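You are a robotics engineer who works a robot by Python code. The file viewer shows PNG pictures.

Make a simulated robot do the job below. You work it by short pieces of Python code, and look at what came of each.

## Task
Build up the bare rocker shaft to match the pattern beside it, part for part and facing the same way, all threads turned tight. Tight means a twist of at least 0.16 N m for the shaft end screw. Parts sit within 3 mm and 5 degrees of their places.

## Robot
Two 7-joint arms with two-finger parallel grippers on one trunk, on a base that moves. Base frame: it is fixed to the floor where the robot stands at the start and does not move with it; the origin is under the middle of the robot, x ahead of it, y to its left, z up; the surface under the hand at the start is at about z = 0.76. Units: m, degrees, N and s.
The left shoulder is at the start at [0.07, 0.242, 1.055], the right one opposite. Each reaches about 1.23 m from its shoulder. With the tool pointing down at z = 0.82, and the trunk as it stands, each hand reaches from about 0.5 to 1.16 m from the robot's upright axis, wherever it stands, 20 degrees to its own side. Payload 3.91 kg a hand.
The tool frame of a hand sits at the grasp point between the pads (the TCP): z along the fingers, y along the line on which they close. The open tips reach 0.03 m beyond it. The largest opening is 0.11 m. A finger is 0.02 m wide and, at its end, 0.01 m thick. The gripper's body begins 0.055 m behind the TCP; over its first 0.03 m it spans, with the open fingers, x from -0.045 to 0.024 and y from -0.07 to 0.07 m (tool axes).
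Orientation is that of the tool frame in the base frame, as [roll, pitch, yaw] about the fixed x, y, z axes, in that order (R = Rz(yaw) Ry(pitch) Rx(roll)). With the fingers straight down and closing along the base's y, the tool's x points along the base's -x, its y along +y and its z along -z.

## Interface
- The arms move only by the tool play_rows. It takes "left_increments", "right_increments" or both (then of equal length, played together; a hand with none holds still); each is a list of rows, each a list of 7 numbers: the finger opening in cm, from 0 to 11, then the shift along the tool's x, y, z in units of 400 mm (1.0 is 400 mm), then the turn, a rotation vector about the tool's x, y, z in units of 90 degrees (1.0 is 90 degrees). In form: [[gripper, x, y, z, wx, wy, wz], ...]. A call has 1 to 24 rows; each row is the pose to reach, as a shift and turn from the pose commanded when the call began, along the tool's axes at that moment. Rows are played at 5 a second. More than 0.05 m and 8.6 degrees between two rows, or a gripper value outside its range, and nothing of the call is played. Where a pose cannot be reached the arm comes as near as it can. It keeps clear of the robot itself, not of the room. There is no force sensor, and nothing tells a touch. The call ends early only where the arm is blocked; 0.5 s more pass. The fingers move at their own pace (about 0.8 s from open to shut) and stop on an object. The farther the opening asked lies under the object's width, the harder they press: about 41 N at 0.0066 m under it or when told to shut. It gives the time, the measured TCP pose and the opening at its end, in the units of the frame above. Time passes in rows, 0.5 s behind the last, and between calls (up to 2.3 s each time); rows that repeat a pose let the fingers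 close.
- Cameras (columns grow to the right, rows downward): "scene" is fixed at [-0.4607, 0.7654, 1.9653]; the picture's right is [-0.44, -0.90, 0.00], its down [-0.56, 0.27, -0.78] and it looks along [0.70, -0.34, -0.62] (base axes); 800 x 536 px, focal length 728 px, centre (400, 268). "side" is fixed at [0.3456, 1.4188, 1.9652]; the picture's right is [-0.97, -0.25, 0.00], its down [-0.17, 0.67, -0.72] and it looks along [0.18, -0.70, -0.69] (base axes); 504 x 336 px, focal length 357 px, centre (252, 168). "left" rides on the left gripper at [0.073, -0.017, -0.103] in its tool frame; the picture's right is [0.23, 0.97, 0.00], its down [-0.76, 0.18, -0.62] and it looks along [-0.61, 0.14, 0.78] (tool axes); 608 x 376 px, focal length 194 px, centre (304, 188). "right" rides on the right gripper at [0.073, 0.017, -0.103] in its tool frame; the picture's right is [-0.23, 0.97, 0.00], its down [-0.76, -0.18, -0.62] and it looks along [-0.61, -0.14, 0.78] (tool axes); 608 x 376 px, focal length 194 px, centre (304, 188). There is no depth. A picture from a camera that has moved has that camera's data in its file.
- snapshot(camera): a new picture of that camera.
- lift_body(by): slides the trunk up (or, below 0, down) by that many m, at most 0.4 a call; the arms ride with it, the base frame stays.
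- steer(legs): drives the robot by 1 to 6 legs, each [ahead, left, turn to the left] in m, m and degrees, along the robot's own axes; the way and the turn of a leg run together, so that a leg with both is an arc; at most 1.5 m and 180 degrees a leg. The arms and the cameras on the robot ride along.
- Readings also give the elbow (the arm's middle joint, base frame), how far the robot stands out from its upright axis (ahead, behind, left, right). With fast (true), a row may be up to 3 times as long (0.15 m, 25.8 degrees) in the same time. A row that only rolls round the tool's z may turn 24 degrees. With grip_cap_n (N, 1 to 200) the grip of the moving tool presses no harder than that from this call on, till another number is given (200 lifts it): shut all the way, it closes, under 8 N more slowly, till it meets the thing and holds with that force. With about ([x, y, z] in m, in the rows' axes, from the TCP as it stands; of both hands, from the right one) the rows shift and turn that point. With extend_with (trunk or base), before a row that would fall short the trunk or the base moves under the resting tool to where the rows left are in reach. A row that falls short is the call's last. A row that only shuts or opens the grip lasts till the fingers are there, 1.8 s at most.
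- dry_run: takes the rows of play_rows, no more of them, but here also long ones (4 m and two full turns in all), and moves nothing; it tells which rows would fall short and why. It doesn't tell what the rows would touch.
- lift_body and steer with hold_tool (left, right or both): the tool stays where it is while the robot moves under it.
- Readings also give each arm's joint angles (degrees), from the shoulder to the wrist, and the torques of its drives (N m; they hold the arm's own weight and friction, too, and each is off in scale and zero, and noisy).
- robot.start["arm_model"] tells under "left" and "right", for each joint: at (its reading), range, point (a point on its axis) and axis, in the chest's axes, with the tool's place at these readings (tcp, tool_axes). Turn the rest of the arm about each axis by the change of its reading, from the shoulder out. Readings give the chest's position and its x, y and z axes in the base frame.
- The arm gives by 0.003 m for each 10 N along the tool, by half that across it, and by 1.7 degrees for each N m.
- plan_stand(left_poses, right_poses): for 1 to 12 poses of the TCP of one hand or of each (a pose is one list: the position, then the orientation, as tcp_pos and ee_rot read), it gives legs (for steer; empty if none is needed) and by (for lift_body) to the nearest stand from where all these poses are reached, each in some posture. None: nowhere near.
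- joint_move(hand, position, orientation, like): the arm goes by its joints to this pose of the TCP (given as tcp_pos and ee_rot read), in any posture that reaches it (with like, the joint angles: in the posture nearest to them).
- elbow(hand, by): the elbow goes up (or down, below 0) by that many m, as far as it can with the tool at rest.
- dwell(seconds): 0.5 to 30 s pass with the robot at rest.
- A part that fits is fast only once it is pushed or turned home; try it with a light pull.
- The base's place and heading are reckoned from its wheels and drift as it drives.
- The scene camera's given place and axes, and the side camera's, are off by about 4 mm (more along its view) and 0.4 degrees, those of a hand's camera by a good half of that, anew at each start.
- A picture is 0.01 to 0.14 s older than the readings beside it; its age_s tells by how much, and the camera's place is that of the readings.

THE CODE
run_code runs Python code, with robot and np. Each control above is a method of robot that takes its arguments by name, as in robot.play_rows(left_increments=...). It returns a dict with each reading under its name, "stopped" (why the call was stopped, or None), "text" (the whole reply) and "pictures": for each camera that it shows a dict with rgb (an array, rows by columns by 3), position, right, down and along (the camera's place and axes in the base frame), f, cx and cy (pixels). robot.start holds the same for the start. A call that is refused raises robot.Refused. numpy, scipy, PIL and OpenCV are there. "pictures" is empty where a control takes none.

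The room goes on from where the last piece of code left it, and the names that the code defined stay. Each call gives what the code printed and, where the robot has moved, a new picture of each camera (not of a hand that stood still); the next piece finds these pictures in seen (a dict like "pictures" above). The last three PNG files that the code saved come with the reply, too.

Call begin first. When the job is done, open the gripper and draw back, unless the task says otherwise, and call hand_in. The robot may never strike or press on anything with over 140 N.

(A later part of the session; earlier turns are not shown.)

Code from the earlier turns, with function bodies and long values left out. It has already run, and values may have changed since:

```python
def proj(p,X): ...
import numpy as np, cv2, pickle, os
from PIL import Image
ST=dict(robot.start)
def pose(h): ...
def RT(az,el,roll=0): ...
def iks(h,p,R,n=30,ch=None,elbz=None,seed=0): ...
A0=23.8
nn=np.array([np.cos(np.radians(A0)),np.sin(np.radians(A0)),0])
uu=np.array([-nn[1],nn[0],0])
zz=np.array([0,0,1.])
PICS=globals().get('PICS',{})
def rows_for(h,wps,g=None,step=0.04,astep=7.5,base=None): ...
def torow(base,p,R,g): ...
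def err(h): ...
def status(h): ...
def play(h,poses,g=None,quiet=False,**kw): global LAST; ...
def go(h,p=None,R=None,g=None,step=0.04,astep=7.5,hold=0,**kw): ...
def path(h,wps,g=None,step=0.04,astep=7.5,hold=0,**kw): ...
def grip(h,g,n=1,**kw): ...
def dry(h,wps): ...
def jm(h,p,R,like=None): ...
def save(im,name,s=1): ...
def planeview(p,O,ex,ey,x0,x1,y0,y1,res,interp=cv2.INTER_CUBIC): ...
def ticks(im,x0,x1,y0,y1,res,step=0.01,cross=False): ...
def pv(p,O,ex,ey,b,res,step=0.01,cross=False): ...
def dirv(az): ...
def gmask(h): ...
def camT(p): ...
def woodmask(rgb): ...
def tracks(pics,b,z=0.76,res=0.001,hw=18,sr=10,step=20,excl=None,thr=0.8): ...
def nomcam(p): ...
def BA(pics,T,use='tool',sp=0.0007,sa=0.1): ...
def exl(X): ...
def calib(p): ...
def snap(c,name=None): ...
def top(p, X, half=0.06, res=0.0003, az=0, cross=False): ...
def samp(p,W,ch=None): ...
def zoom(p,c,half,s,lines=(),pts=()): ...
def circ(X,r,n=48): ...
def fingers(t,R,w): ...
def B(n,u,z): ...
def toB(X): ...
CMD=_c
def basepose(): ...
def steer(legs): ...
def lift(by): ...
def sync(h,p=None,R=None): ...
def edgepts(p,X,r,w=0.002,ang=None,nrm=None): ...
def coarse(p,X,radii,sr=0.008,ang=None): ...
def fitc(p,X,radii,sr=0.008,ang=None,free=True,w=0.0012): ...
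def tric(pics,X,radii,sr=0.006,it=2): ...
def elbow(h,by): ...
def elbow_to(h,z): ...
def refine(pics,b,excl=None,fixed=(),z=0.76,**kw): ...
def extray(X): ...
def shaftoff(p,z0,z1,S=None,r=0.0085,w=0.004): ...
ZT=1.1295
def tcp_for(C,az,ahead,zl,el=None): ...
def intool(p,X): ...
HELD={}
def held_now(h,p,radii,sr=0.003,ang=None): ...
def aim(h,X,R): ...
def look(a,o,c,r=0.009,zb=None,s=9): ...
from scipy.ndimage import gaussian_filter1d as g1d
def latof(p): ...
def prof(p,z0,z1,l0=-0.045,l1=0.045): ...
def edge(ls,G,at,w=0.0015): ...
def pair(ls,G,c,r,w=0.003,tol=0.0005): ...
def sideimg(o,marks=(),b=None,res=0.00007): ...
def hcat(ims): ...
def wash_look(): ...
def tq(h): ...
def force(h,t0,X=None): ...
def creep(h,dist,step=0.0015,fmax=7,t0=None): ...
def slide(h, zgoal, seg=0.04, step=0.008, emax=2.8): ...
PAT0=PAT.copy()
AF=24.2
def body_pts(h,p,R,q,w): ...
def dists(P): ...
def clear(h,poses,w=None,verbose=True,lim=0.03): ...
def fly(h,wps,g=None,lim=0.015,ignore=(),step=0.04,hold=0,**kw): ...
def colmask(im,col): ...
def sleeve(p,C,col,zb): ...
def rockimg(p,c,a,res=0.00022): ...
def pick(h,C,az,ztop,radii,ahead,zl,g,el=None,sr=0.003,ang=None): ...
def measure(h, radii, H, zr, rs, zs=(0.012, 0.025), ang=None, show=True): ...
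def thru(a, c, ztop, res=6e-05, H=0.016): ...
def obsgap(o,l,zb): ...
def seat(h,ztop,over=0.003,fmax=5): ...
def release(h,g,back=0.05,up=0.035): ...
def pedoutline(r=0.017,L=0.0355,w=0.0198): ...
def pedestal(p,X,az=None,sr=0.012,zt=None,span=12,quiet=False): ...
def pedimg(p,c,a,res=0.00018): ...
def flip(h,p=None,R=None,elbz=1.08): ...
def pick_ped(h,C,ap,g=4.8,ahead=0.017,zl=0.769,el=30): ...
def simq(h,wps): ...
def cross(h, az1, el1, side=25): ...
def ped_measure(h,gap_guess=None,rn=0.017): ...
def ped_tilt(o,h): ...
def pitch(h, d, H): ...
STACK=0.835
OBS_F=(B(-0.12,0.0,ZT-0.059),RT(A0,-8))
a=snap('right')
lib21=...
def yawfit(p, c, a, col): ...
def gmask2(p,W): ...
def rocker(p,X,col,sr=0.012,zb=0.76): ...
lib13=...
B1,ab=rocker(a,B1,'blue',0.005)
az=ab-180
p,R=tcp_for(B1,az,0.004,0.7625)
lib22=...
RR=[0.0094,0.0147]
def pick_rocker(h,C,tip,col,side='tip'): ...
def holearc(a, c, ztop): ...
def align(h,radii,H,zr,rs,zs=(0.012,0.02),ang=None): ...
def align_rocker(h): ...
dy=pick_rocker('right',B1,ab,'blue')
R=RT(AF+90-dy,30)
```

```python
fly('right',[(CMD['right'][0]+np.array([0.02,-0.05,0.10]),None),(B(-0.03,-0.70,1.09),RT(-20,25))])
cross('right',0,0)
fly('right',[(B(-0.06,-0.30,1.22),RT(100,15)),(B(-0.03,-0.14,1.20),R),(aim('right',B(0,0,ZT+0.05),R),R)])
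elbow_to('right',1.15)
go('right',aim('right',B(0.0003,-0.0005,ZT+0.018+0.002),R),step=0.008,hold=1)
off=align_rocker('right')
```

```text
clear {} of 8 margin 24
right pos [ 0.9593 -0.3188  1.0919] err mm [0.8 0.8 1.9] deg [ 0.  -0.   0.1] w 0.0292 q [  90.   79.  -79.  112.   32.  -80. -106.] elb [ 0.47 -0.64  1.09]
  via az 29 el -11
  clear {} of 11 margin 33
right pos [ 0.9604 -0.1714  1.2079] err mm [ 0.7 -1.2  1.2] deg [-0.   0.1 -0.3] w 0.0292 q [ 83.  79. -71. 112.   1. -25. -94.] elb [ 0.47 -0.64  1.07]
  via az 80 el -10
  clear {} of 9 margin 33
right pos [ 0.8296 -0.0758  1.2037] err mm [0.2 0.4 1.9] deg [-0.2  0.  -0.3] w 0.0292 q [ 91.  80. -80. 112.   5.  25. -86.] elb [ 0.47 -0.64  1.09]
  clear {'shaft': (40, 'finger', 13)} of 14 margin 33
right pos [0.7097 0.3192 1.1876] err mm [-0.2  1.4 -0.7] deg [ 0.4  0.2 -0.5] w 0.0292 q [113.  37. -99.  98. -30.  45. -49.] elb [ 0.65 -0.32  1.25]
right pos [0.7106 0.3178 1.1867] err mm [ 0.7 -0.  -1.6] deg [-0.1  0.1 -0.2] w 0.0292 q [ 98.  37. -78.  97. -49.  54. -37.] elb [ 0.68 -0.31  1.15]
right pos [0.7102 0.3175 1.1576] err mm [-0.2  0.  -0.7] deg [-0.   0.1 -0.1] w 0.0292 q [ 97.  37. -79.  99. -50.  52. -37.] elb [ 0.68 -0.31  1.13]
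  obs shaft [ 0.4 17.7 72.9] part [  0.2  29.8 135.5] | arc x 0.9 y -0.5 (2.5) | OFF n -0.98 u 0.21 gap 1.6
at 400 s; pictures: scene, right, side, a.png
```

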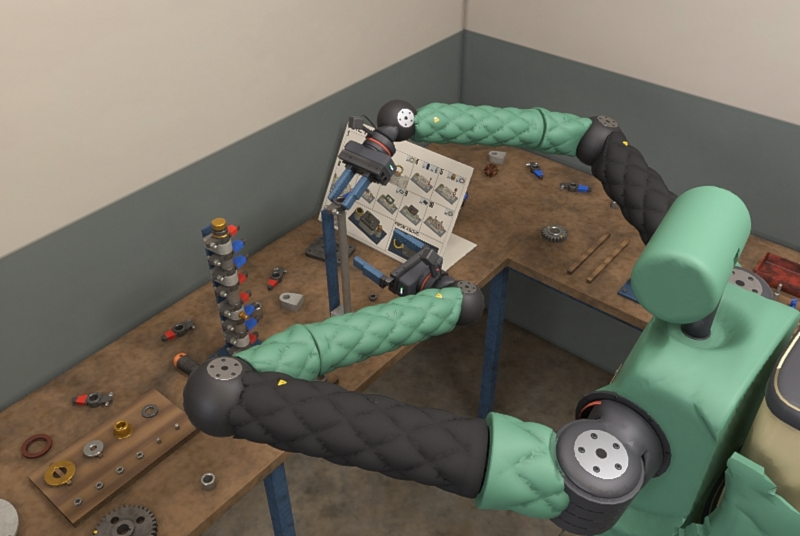

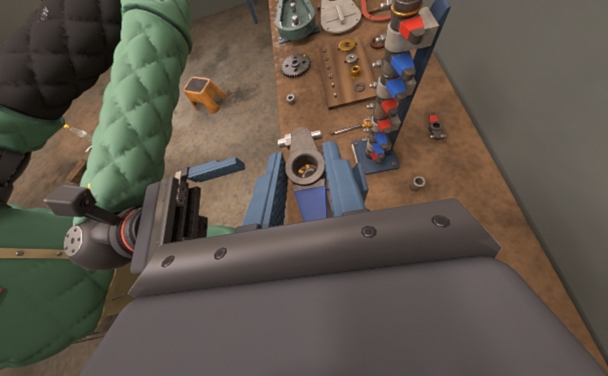

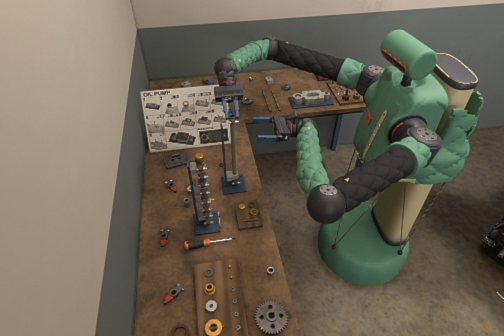

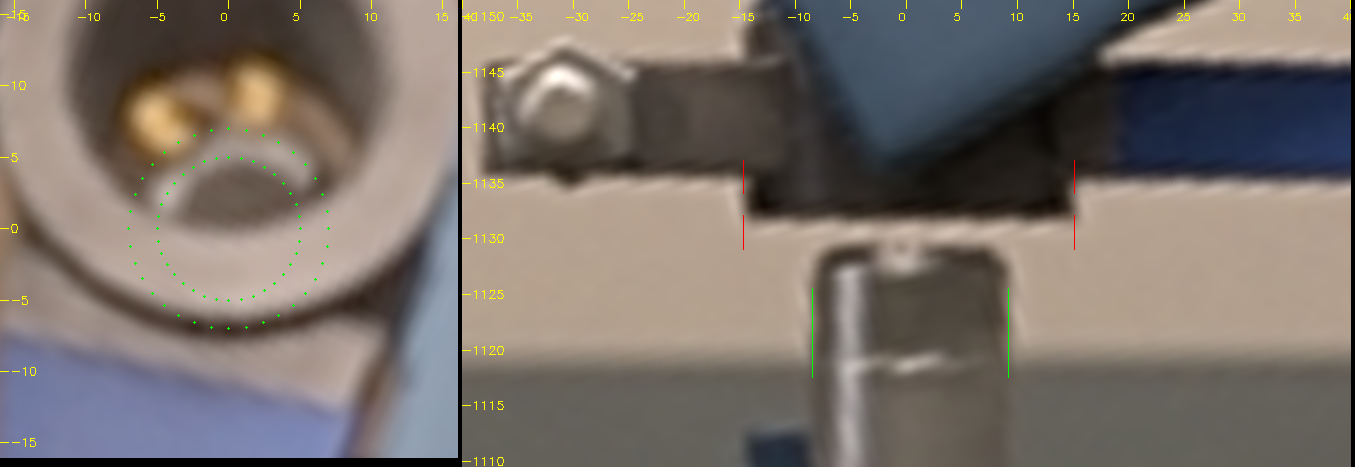

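```python
lib23=r'''
def settle(h,fn,off=None,tol=0.0003):
    for i in range(4):
        if off is not None:
            if np.linalg.norm(off)<tol: return True
            if np.linalg.norm(off)>0.0035: raise RuntimeError('large offset')
            go(h,CMD[h][0]-0.9*off,hold=1,quiet=True)
        off=fn(h)
    return np.linalg.norm(off)<0.00045
def finish_rocker(h,col,ztop):
    global STACK
    if not creep(h,0.016,step=0.002,fmax=7): return False
    seat(h,ztop,seg=0.06,step=0.01)
    e=err(h)[0];z=(pose(h)[0]+CMD[h][1]@HELD[h])[2]
    if z>ztop+0.004: print('NOT DOWN',z);return False
    release(h,3.7,0.04,0.03);STACK=ztop
    R=CMD[h][1];az=np.degrees(np.arctan2(R[1,2],R[0,2]))
    go(h,CMD[h][0]+0.012*zz,RT(az,36),g=5.5,quiet=True);a=snap(h)
    v,lat=latof(a);va=np.degrees(np.arctan2(v[1],v[0]))
    c,rr,q=fitc(a,B(0,0,ztop),[0.0147],0.003,ang=va+np.arange(50,311,5))
    print('  hub',toB(c),rr,'yaw err %.1f'%(yawfit(a,c,AF-90,col)-(AF-90)))
    save(hcat([np.array(Image.open('a.png'))[:,:460],rockimg(a,c,AF-90,0.0002)]),'a.png')
    return True
'''
open('lib23.py','w').write(lib23);exec(lib23)
if settle('right',align_rocker,off): print(finish_rocker('right','blue',0.853))
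```

```text
obs shaft [ 0.2 17.7 73. ] part [  0.8  29.7 133.9] | arc x 0.7 y 0.2 (2.0) | OFF n -0.56 u -0.63 gap 2.1
  obs shaft [ 0.2 17.8 68.2] part [  0.2  29.1 106.7] | arc x 0.0 y 0.0 (3.5) | OFF n -0.01 u 0.03 gap 2.5
 z 1.1563 F n,u,z [-0.  -0.4  0.2] err [ 0.8 -0.2  1.4]
 z 1.1543 F n,u,z [ 0.3  0.1 -0.4] err [ 0.8 -0.1  0.4]
 z 1.1523 F n,u,z [-0.2  0.1 -0.2] err [0.5 0.  0.6]
 z 1.1503 F n,u,z [ 0.3 -0.1  0.1] err [0.1 0.1 0.6]
 z 1.1483 F n,u,z [ 0.5  0.5 -0.4] err [ 0.4 -0.8  1. ]
 z 1.1463 F n,u,z [ 1.   0.9 -0.4] err [-0.2  0.1  1.3]
 z 1.1443 F n,u,z [-0.  -1.7  1.3] err [0.2 0.2 1.3]
 z 1.1423 F n,u,z [-1.2 -1.8  0.6] err [-0.1  0.7  1.2]
  clear {'shaft': (2, 'finger', 0), 'stack': (6, 'finger', 7), 'poster': (56, 'fore', 7), 'other': (20, 'body', 2)} of 8 margin 44
 z 1.119 err [0.2 0.9 0.9] [-0.1  0.1 -0.2] w 0.0292 tq [ 0.18 -0.53  0.06] elb 1.12
 z 1.104 err [-0.6 -0.1 -0.2] [-0.1  0.1 -0.2] w 0.0292 tq [ 0.24 -0.69  0.09] elb 1.11
 z 1.044 err [ 0.3 -0.4  0.6] [-0.   0.1 -0.2] w 0.0292 tq [ 0.25 -0.52  0.06] elb 1.08
 z 0.984 err [0.9 0.1 1.1] [-0.2  0.2  0.1] w 0.0292 tq [-0.05 -0.84 -0.07] elb 1.05
 z 0.923 err [-1.2 -0.4 -0.5] [ 0.   0.2 -0. ] w 0.0292 tq [ 0.21 -0.53  0.1 ] elb 1.01
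 z 0.863 err [-0.9 -0.3 -0.6] [ 0.   0.2 -0. ] w 0.0292 tq [ 0.33 -0.36  0.18] elb 0.98
 z 0.857 err [-0.2  0.  -0.1] [ 0.1  0.1 -0.1] w 0.0292 tq [0.57 0.14 0.03] elb 0.98
 z 0.8643 F n,u,z [-0.3  0.4  1. ] err [-0.1 -1.   0.4]
 z 0.8634 F n,u,z [ 0.6  1.4 -0. ] err [-0.6  0.1 -0.4]
 z 0.8625 F n,u,z [-0.5  0.4  0.4] err [-2.2  0.8  0.5]
 z 0.8615 F n,u,z [-1.5 -1.3  1.2] err [0.1 0.2 1.1]
 z 0.8606 F n,u,z [0.6 2.3 1.7] err [ 1.5 -0.1  1.2]
 z 0.8597 F n,u,z [-0.8 -0.7  3.7] err [ 1.4 -0.1  2.1]
contact
  seat ref z 0.8508749999999998
right pos [0.7282 0.283  0.8915] err mm [0.4 1.1 0.8] deg [ 0.1  0.3 -0. ] w 0.0375 q [ 77.  42. -83. 101. -56.  44. -53.] elb [ 0.67 -0.36  0.99]
  hub [ 0.0014 -0.001   0.853 ] [0.0151] yaw err 0.3
True
at 422 s; pictures: scene, right, side, a.png
```

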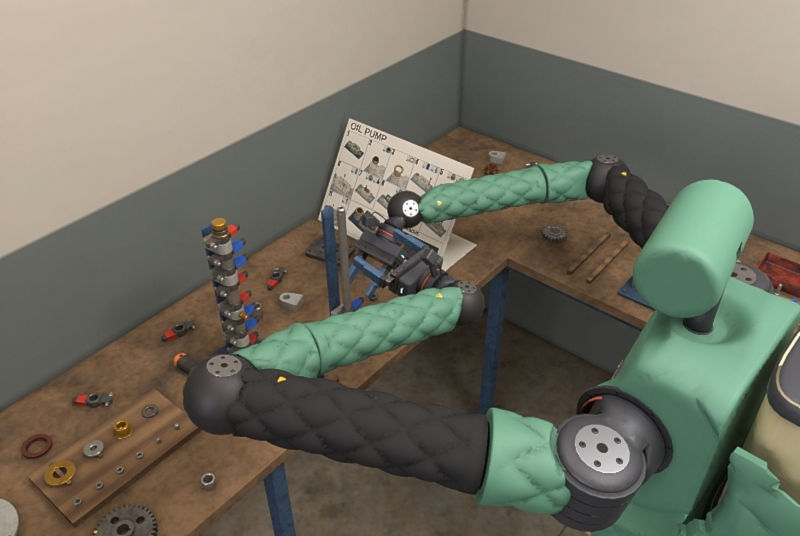

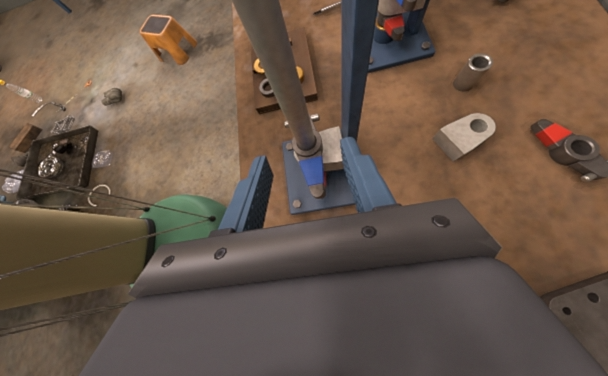

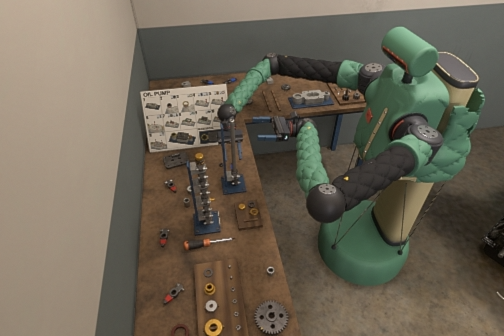

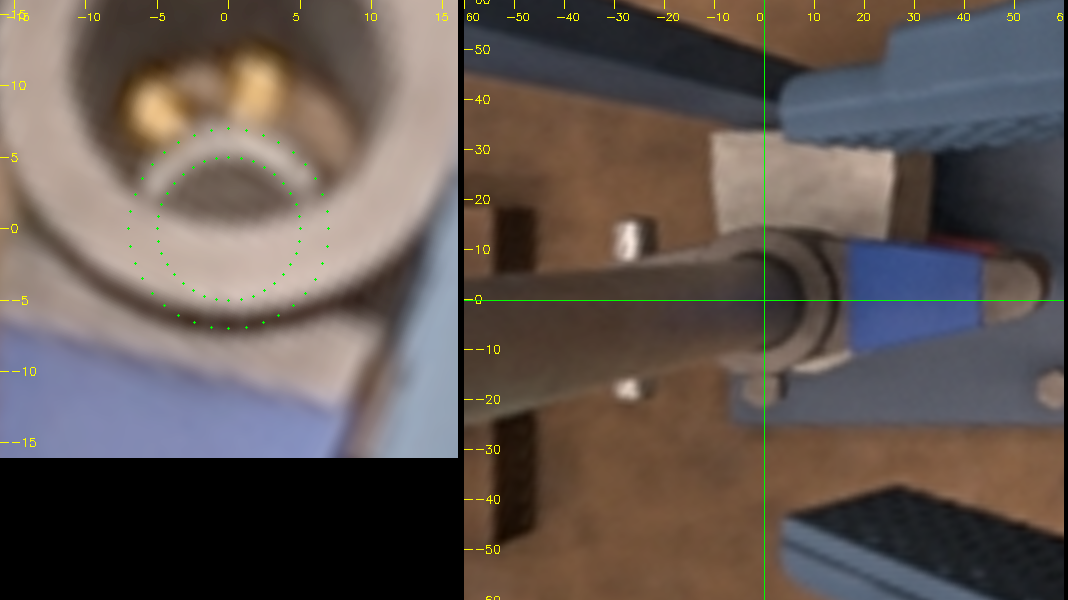

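```python
TO_C=lambda:[(B(-0.03,-0.13,1.05),RT(AF+90,35)),(B(-0.10,-0.30,1.16),RT(90,35)),(B(-0.12,-0.55,1.12),RT(50,40))]
S1=np.array([0.860,-0.583,0.782])
p,R=tcp_for(S1,-15,0.004,0.765,38)
fly('right',TO_C()+[(B(-0.17,-0.78,0.98),RT(10,45)),(p+0.05*zz-0.05*dirv(-15),R)],g=6)
a=snap('right')
go('right',p+0.05*zz-0.0*dirv(-15),RT(-15,60));b=snap('right')
qa=refine([a,b],(0.65,1.1,-0.75,-0.3),hw=12,sr=6,step=10) if False else [a,b]
X,e,i=tric(qa,S1,[0.0095,0.013],sr=0.008);print(X,e,i)
save(hcat([top(x,X,0.05,0.0002,az=-15) for x in(a,b)]+[pv(a,X*[1,1,0],dirv(-105),zz,(-0.03,0.03,0.73,0.81),0.00016)]),'a.png')
```

```text
clear {'shaft': (31, 'finger', 0), 'stack': (57, 'finger', 0), 'bench': (59, 'finger', 29), 'other': (50, 'finger', 4)} of 30 margin 18
right pos [ 0.7977 -0.5654  0.8413] err mm [-1.   1.2 -0. ] deg [ 0.1 -0.  -0. ] w 0.0602 q [  87.  110. -101.  118. -146.   47.   71.] elb [ 0.21 -0.74  1.08]
right pos [ 0.845  -0.5788  0.8409] err mm [-2.   0.7 -0.4] deg [0.4 0.1 0.1] w 0.0602 q [  84.  102.  -92.  105. -112.   60.   47.] elb [ 0.28 -0.72  1.08]
[ 0.8615 -0.5821  0.7803] [[-0.01  0.  ]
 [ 0.01 -0.  ]] [(array([18.5, 26.2]), np.float64(0.74)), (array([17.7, 26.1]), np.float64(0.62))]
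at 431 s; pictures: scene, right, side, a.png
```

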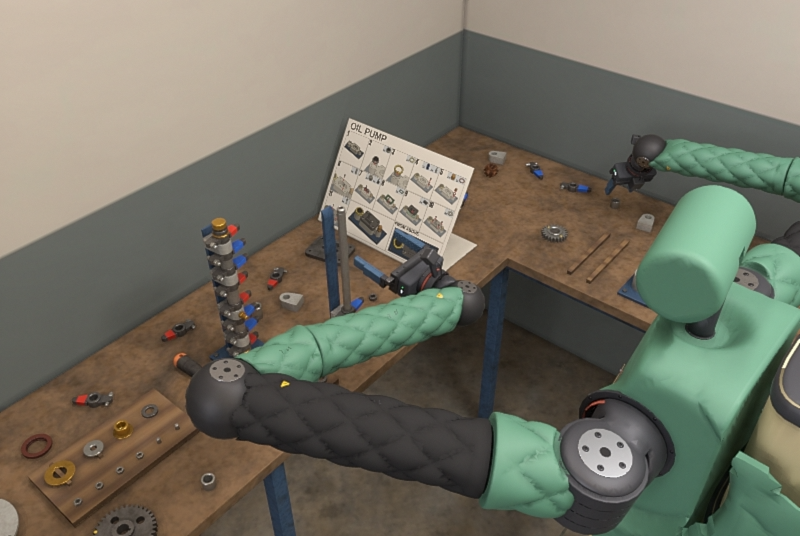

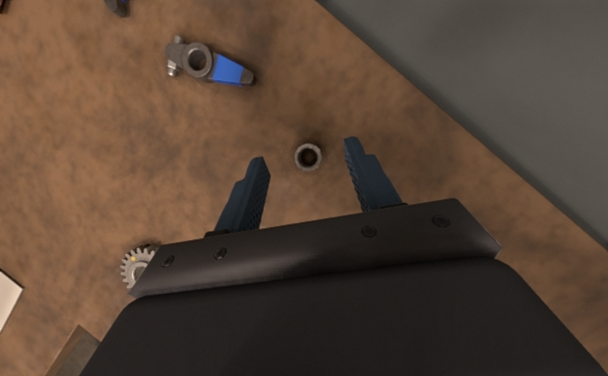

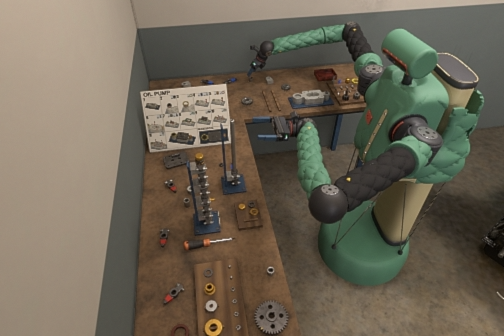

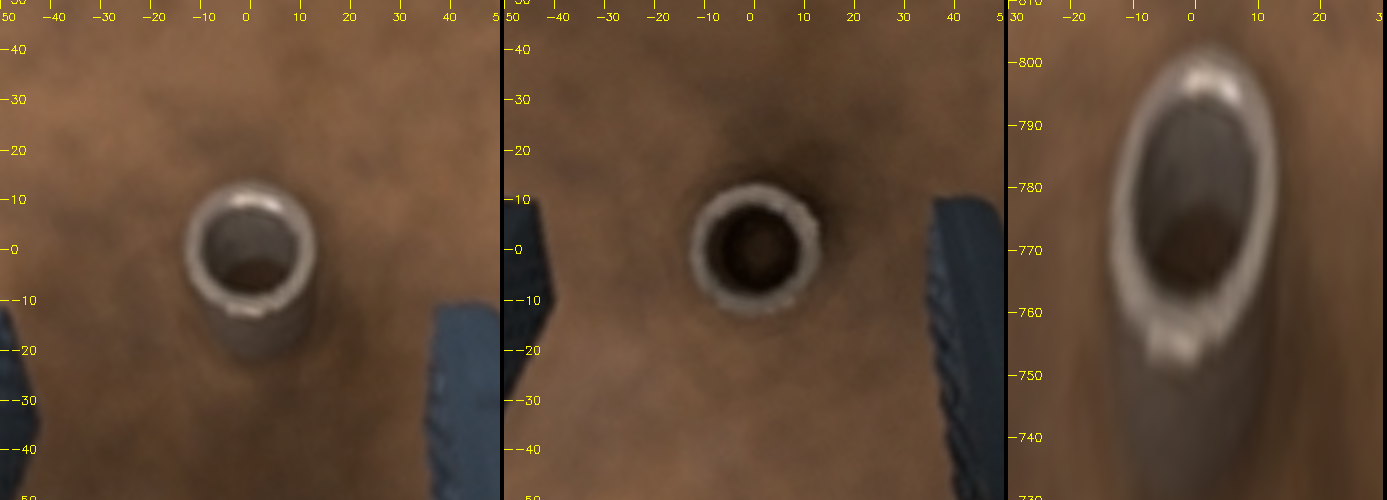

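```python
nn0=nn.copy()
PATc=PAT0-0.001*nn
for k in('pf0','pf1','pf2','pf3'):
    p=PICS[k];zs=np.arange(0.78,1.15,0.0001)
    W=PATc+(-0.024)*uu*1+(-0.0085)*nn+zs[:,None,None]*zz+np.linspace(-0.001,0.001,5)[None,:,None]*uu
    I=samp(p,W).mean(1)+5;uv=proj(p,W[:,2]);ok=(uv[:,1]>2)&(uv[:,1]<205)
    col=np.maximum(I[:,0]/I.sum(1)-0.45,I[:,2]/I.sum(1)-0.45)
    m=(col>0.02)&ok;dm=np.diff(m.astype(int));lo=zs[1:][dm==1];hi=zs[1:][dm==-1]
    print(k,'cam z %.3f'%p['position'][2],'sleeve lower edges',np.round(lo*1000,1),'upper',np.round(hi*1000,1))
S1=X.copy();S1[2]=0.781
p,R=tcp_for(S1,-20,0.004,0.765,38)
fly('right',[(p+0.035*zz-0.005*dirv(-20),R)],g=4.0)
SR=[0.0094,0.013]
d,c=pick('right',S1,-20,0.781,SR,0.004,0.765,4.0,el=38)
```

```text
pf0 cam z 1.165 sleeve lower edges [1022.1 1057.5 1099.3] upper [1042.2 1077.7 1116.2]
pf1 cam z 1.084 sleeve lower edges [ 941.9  975.  1017.6 1057.9 1099.1] upper [ 949.7  996.5 1033.5 1068.3 1106.8]
pf2 cam z 1.004 sleeve lower edges [ 860.5  878.9  919.5  974.8 1017. ] upper [ 864.7  900.7  939.2  987.3 1026.2]
pf3 cam z 0.934 sleeve lower edges [795.9 839.4 878.8 920.6] upper [822.2 858.  893.4 931.6]
  clear {'bench': (44, 'finger', 3)} of 4 margin 17
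right pos [ 0.8446 -0.576   0.8261] err mm [ 0.5 -0.2 -0.2] deg [-0.   0.1 -0.3] w 0.0405 q [  82.  104.  -98.  112. -147.   50.   77.] elb [ 0.26 -0.73  1.08]
  seen [ 0.8605 -0.5816  0.781 ] [-0.9  0.5  0. ] [18.2 26.3] 0.76
right pos [ 0.8468 -0.5773  0.7919] err mm [-1.5 -0.1  0.6] deg [-0.   0.1 -0.3] w 0.0405 q [  81.  103. -100.  110. -150.   48.   81.] elb [ 0.28 -0.73  1.08]
right pos [ 0.847  -0.5772  0.7917] err mm [-1.3  0.   0.4] deg [ 0.   0.2 -0.3] w 0.0242 q [  81.  102. -100.  110. -150.   48.   81.] elb [ 0.28 -0.73  1.08]
  in hand [ 0.0005 -0.0005  0.0179] [18.3 26.5] 0.88
  in hand [ 0.0005 -0.      0.0178] [18.3 26.3] 0.83
  lifted [ 0.0004 -0.0001  0.0177] [18.8 26.2] 0.6 w 0.0242
at 437 s; pictures: scene, right, side, a.png
```

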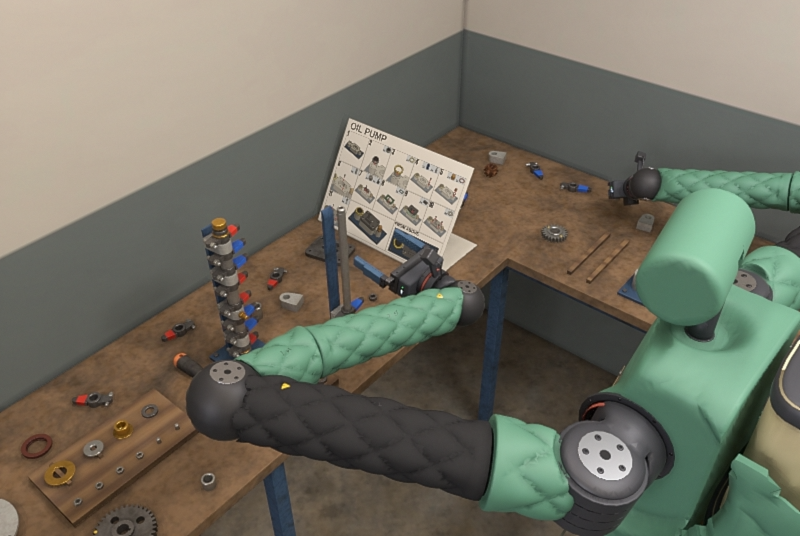

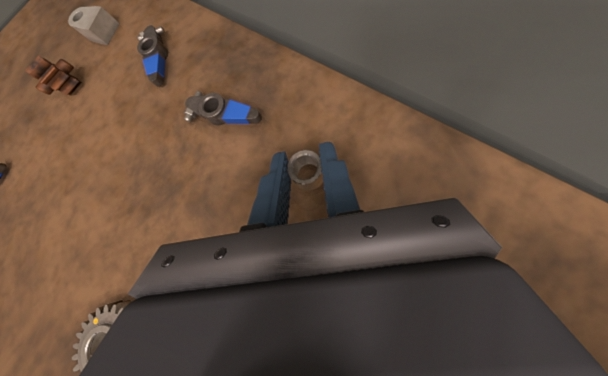

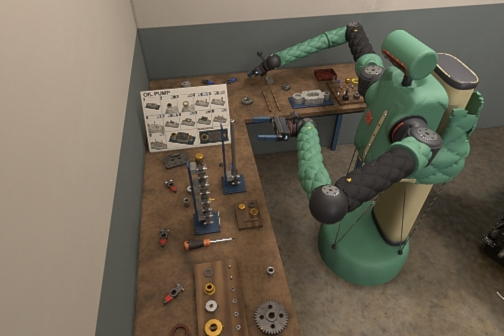

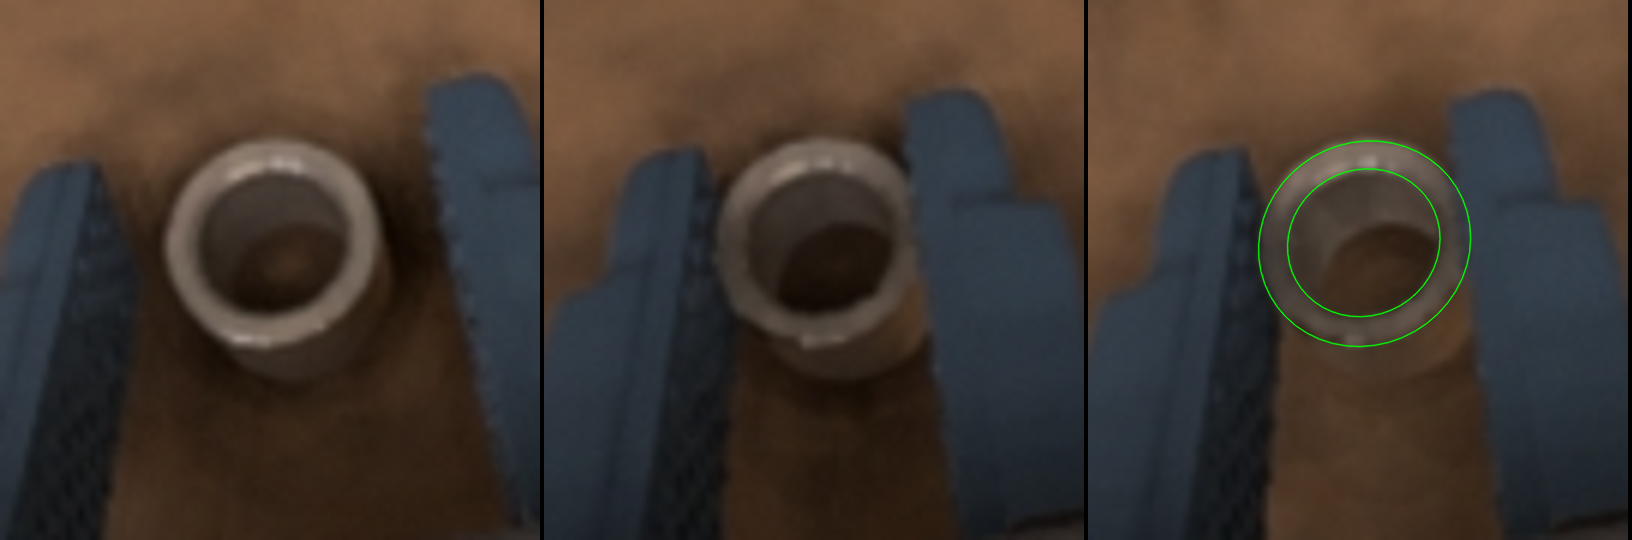

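```python
PH=0.0245
R=RT(AF+90,38)
FROM_C=lambda R,el:[(B(-0.14,-0.72,1.02),RT(25,el)),(B(-0.12,-0.55,1.14),RT(50,el)),(B(-0.12,-0.38,1.19),RT(80,el)),(B(-0.03,-0.14,1.20),R),(aim('right',B(0,0,ZT+0.055),R),R)]
fly('right',[(CMD['right'][0]+np.array([-0.02,0.03,0.08]),None)]+FROM_C(R,38))
elbow_to('right',1.15)
go('right',aim('right',B(0.001,-0.0005,ZT+0.021+0.003),R),step=0.008,hold=1)
def align_sp(h,H=0.021): return align(h,SR,H,(0.001,0.004),0.013,zs=(0.004,0.012))
off=align_sp('right')
o=snap('left');save(sideimg(o,b=(-0.03,0.03,ZT-0.005,ZT+0.035),res=0.00008),'b.png')
```

```text
clear {'shaft': (44, 'finger', 30)} of 31 margin 19
right pos [0.7104 0.3202 1.1944] err mm [ 1.   0.2 -0.7] deg [-0.2 -0.2 -0.3] w 0.0242 q [ 96.  33. -70.  95. -59.  66. -29.] elb [ 0.69 -0.28  1.13]
right pos [0.7109 0.3209 1.1622] err mm [ 0.4  0.9 -1.9] deg [-0.2 -0.1 -0.2] w 0.0242 q [ 94.  34. -71.  97. -60.  64. -30.] elb [ 0.69 -0.29  1.11]
  obs shaft [ 0.6 17.6 69.9] part [ 1.3 25.5 80.2] | arc x -0.6 y 0.0 (4.6) | OFF n 0.94 u -0.79 gap 1.8
at 447 s; pictures: scene, right, side, a.png, b.png
```

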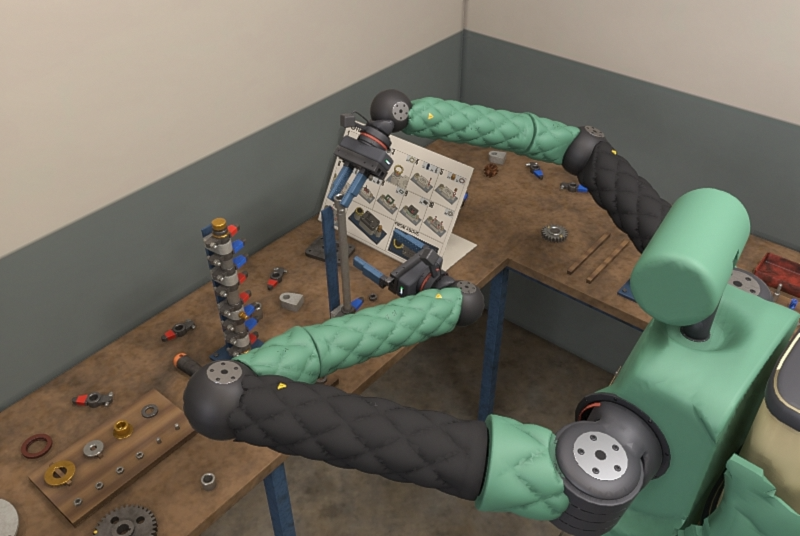

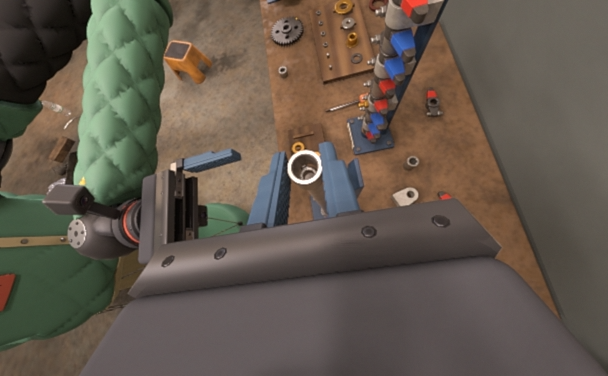

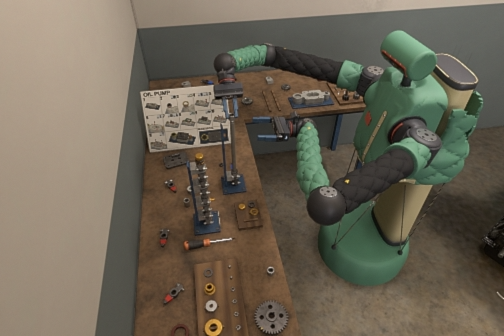

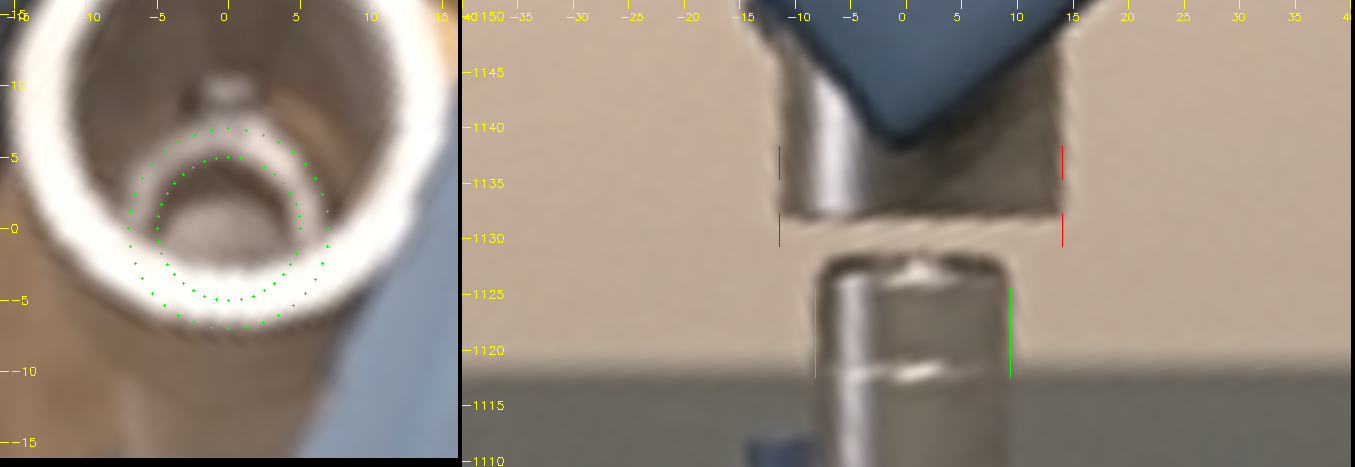

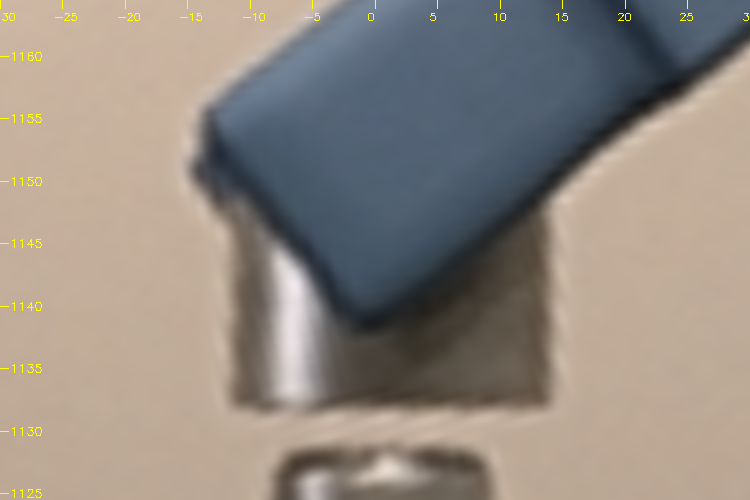

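```python
lib24=r'''
def finish_ring(h,ztop,g):
    global STACK
    if not creep(h,0.016,step=0.002,fmax=7): return False
    seat(h,ztop,seg=0.06,step=0.01)
    z=(pose(h)[0]+CMD[h][1]@HELD[h])[2]
    if z>ztop+0.004: print('NOT DOWN',z);return False
    release(h,g,0.04,0.03);STACK=ztop
    go(h,CMD[h][0]+0.005*zz,g=5.5,quiet=True);a=snap(h)
    save(hcat([np.array(Image.open('a.png'))[:,:460],rockimg(a,B(0.001,0,ztop-0.026),AF-90,0.0002)]),'a.png')
    return True
'''
open('lib24.py','w').write(lib24);exec(lib24)
import io,contextlib
def quietly(f,*a,keep=('seat','SEAT','contact','held','NOT','OFF','yaw','clear','STOP','SHORT','DRY','large','hub'),**k):
    s=io.StringIO()
    try:
        with contextlib.redirect_stdout(s): r=f(*a,**k)
    except Exception as e:
        print(s.getvalue());raise
    L=s.getvalue().splitlines()
    if r is False: print('\n'.join(L));return r
    for i,l in enumerate(L):
        if any(w in l for w in keep) or (i+1<len(L) and('contact' in L[i+1] or 'SEAT' in L[i+1])): print(l)
    return r
if settle('right',align_sp,off): print(quietly(finish_ring,'right',0.873,3.4))
```

```text
obs shaft [ 0.4 17.6 64.9] part [ 0.4 25.6 84. ] | arc x 0.3 y -0.6 (4.7) | OFF n -0.34 u 0.05 gap 3.4
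  obs shaft [ 0.4 17.6 69.7] part [ 0.4 25.6 89.5] | arc x 0.3 y -0.6 (4.7) | OFF n -0.33 u 0.03 gap 3.4
  obs shaft [ 0.4 17.6 65.6] part [ 0.4 25.6 86.1] | arc x 0.2 y -0.5 (4.6) | OFF n -0.22 u 0.02 gap 3.4
  clear {'shaft': (0, 'finger', 0), 'stack': (8, 'finger', 6), 'other': (18, 'body', 2)} of 7 margin 44
 z 0.8814 F n,u,z [0.7 0.4 5.4] err [ 0.1 -0.1  2.6]
contact
  seat ref z 0.8708749999999998
True
at 469 s; pictures: scene, right, side, a.png
```

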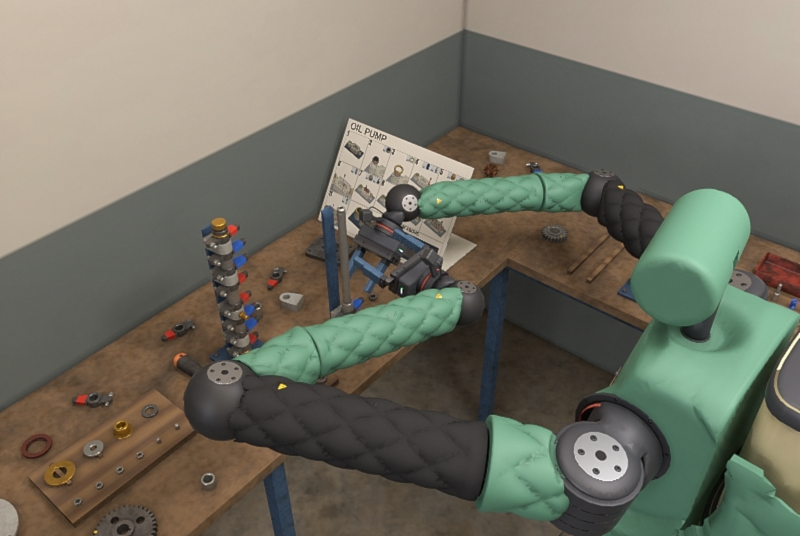

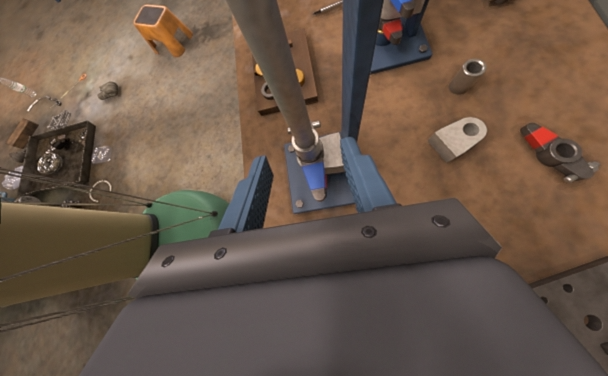

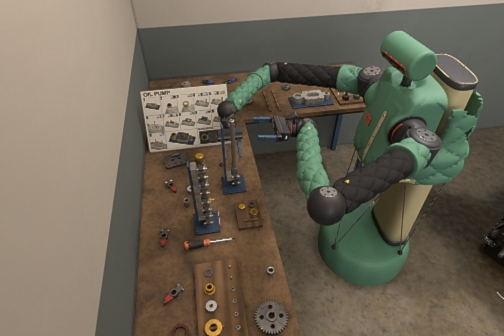

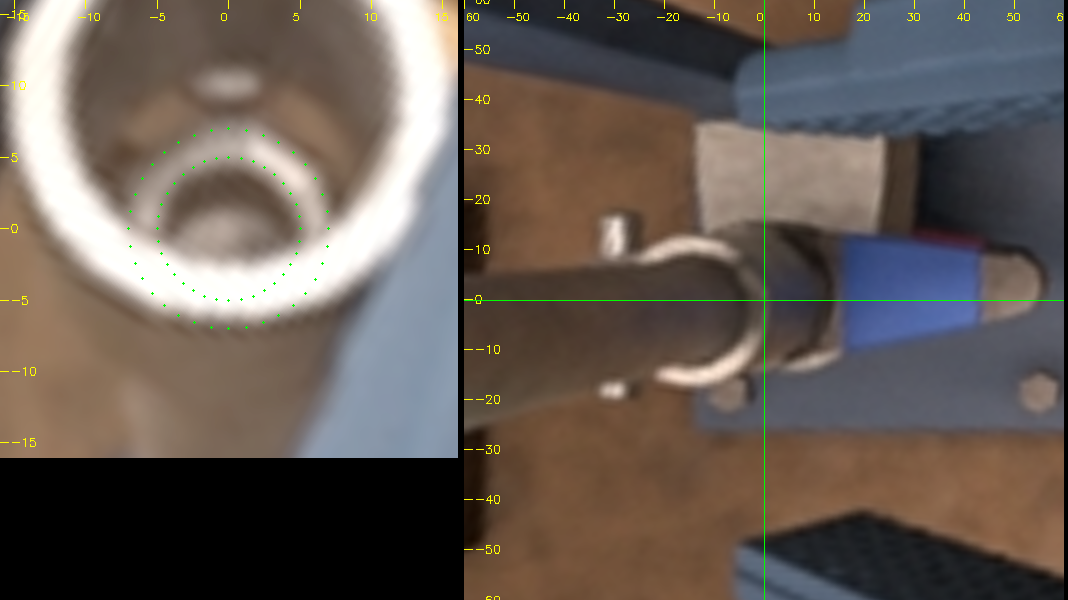

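```python
lib22=lib22.replace("tcp_for(C,az,0.004,0.7625)","tcp_for(C,az,0.004,0.7625,34)").replace("0.004,0.7625,4.2)","0.004,0.7625,4.2,el=34)")
open('lib22.py','w').write(lib22);exec(lib22)
B2=np.array([1.137,-0.492,0.778])
p,R=tcp_for(B2,-8,0.004,0.7625,45)
fly('right',TO_C()+[(B(0.0,-0.78,0.98),RT(10,45)),(p+0.04*zz-0.025*dirv(-8),R)],g=6)
a=snap('right');B2,ab=rocker(a,B2,'blue',0.015)
save(rockimg(a,B2,ab),'b.png')
```

```text
clear {'shaft': (33, 'finger', 0), 'stack': (55, 'finger', 0), 'wall': (49, 'finger', 30), 'bench': (46, 'finger', 30), 'other': (50, 'finger', 3)} of 31 margin 26
right pos [ 1.1014 -0.4873  0.8312] err mm [-0.8 -0.2  0.4] deg [ 0.2 -0.2  0.3] w 0.0604 q [  68.   76.  -73.   78. -124.   47.   44.] elb [ 0.49 -0.62  1.03]
  rocker [ 1.1292 -0.4849  0.778 ] dia [18.1 29.9] 0.63 tip az 165.4 (centroid 163.5)
at 477 s; pictures: scene, right, side, b.png
```

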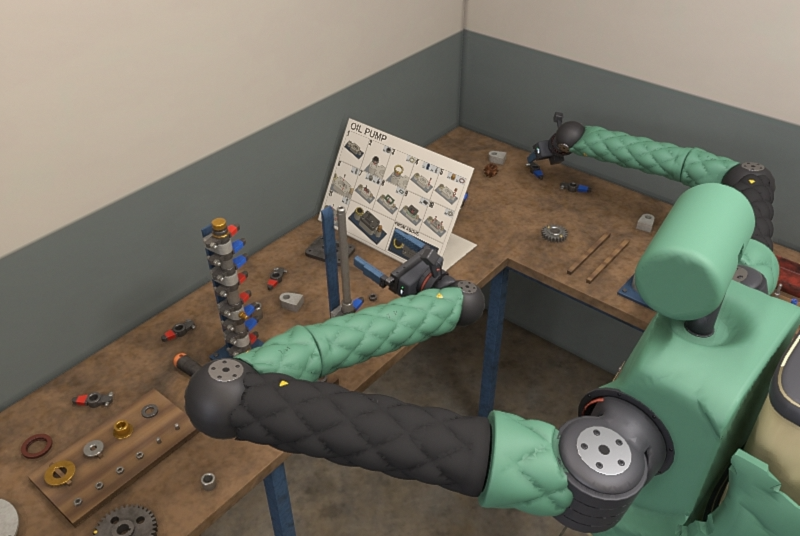

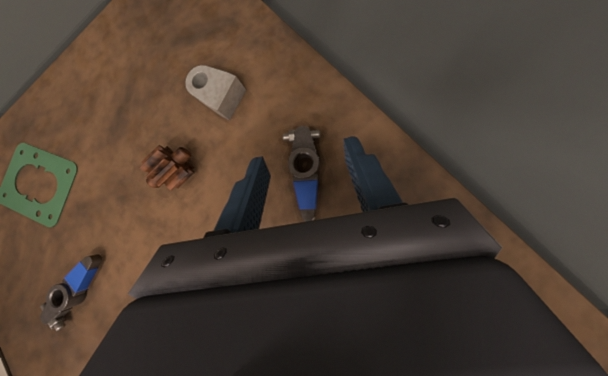

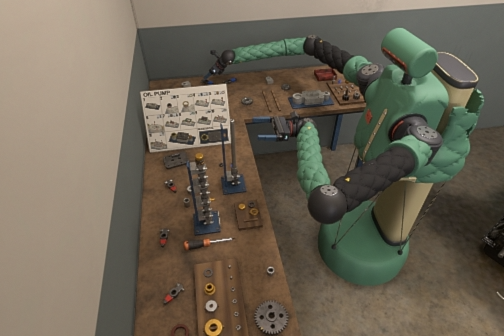

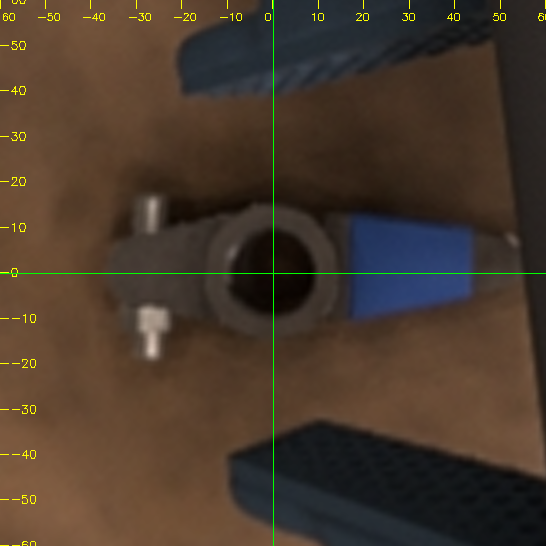

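```python
dy=pick_rocker('right',B2,ab,'blue')
Image.open('a.png').save('b.png')
R=RT(AF+90-dy,34)
fly('right',[(CMD['right'][0]+np.array([-0.04,0.03,0.08]),None)]+FROM_C(R,34))
elbow_to('right',1.15)
go('right',aim('right',B(0.001,-0.0005,ZT+0.018+0.0025),R),step=0.008,hold=1)
print(settle('right',align_rocker))
```

```text
clear {'wall': (51, 'finger', 0), 'bench': (41, 'finger', 1)} of 2 margin 19
right pos [ 1.1067 -0.4797  0.8224] err mm [-0.  -0.7 -0.2] deg [ 0.3  0.1 -0.2] w 0.0424 q [  64.   76.  -72.   81. -145.   45.   66.] elb [ 0.49 -0.62  1.01]
  seen [ 1.1288 -0.487   0.778 ] [-0.5 -2.   0. ] [18.4 30.3] 0.7
right pos [ 1.1131 -0.4821  0.7884] err mm [-1.1 -0.   0.8] deg [ 0.2  0.2 -0.3] w 0.0424 q [  62.   74.  -72.   78. -147.   43.   68.] elb [ 0.49 -0.62  1.01]
right pos [ 1.1136 -0.4822  0.7881] err mm [-0.6 -0.1  0.5] deg [ 0.1 -0.1 -0.1] w 0.0293 q [  62.   74.  -72.   78. -148.   43.   68.] elb [ 0.49 -0.61  1.  ]
  in hand [0.0004 0.0001 0.0185] [18.4 30.2] 0.77
  in hand [0.0004 0.0001 0.0184] [18.6 29.6] 0.71
  lifted [ 0.0004 -0.      0.0184] [18.7 29.6] 0.64 w 0.0293
  yaw in hand 0.1
  clear {'shaft': (45, 'finger', 31)} of 32 margin 19
right pos [0.7093 0.3199 1.1955] err mm [-0.5  1.1  1. ] deg [-0.   0.1 -0.2] w 0.0293 q [ 85.  31. -57.  97. -67.  70. -26.] elb [ 0.69 -0.25  1.06]
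right pos [0.7097 0.3202 1.1952] err mm [-0.1  1.4  0.7] deg [-0.1  0.2 -0.2] w 0.0293 q [ 85.  31. -57.  96. -67.  70. -26.] elb [ 0.69 -0.25  1.06]
right pos [0.7107 0.3201 1.1598] err mm [-0.2  1.3 -0.2] deg [-0.1  0.2 -0.1] w 0.0293 q [ 82.  31. -58.  98. -68.  68. -27.] elb [ 0.69 -0.26  1.03]
  obs shaft [ 0.5 17.7 74.5] part [  0.3  29.1 118.6] | arc x -0.2 y -0.3 (3.4) | OFF n 0.15 u 0.19 gap 2.4
True
at 494 s; pictures: scene, right, side, b.png, a.png
```

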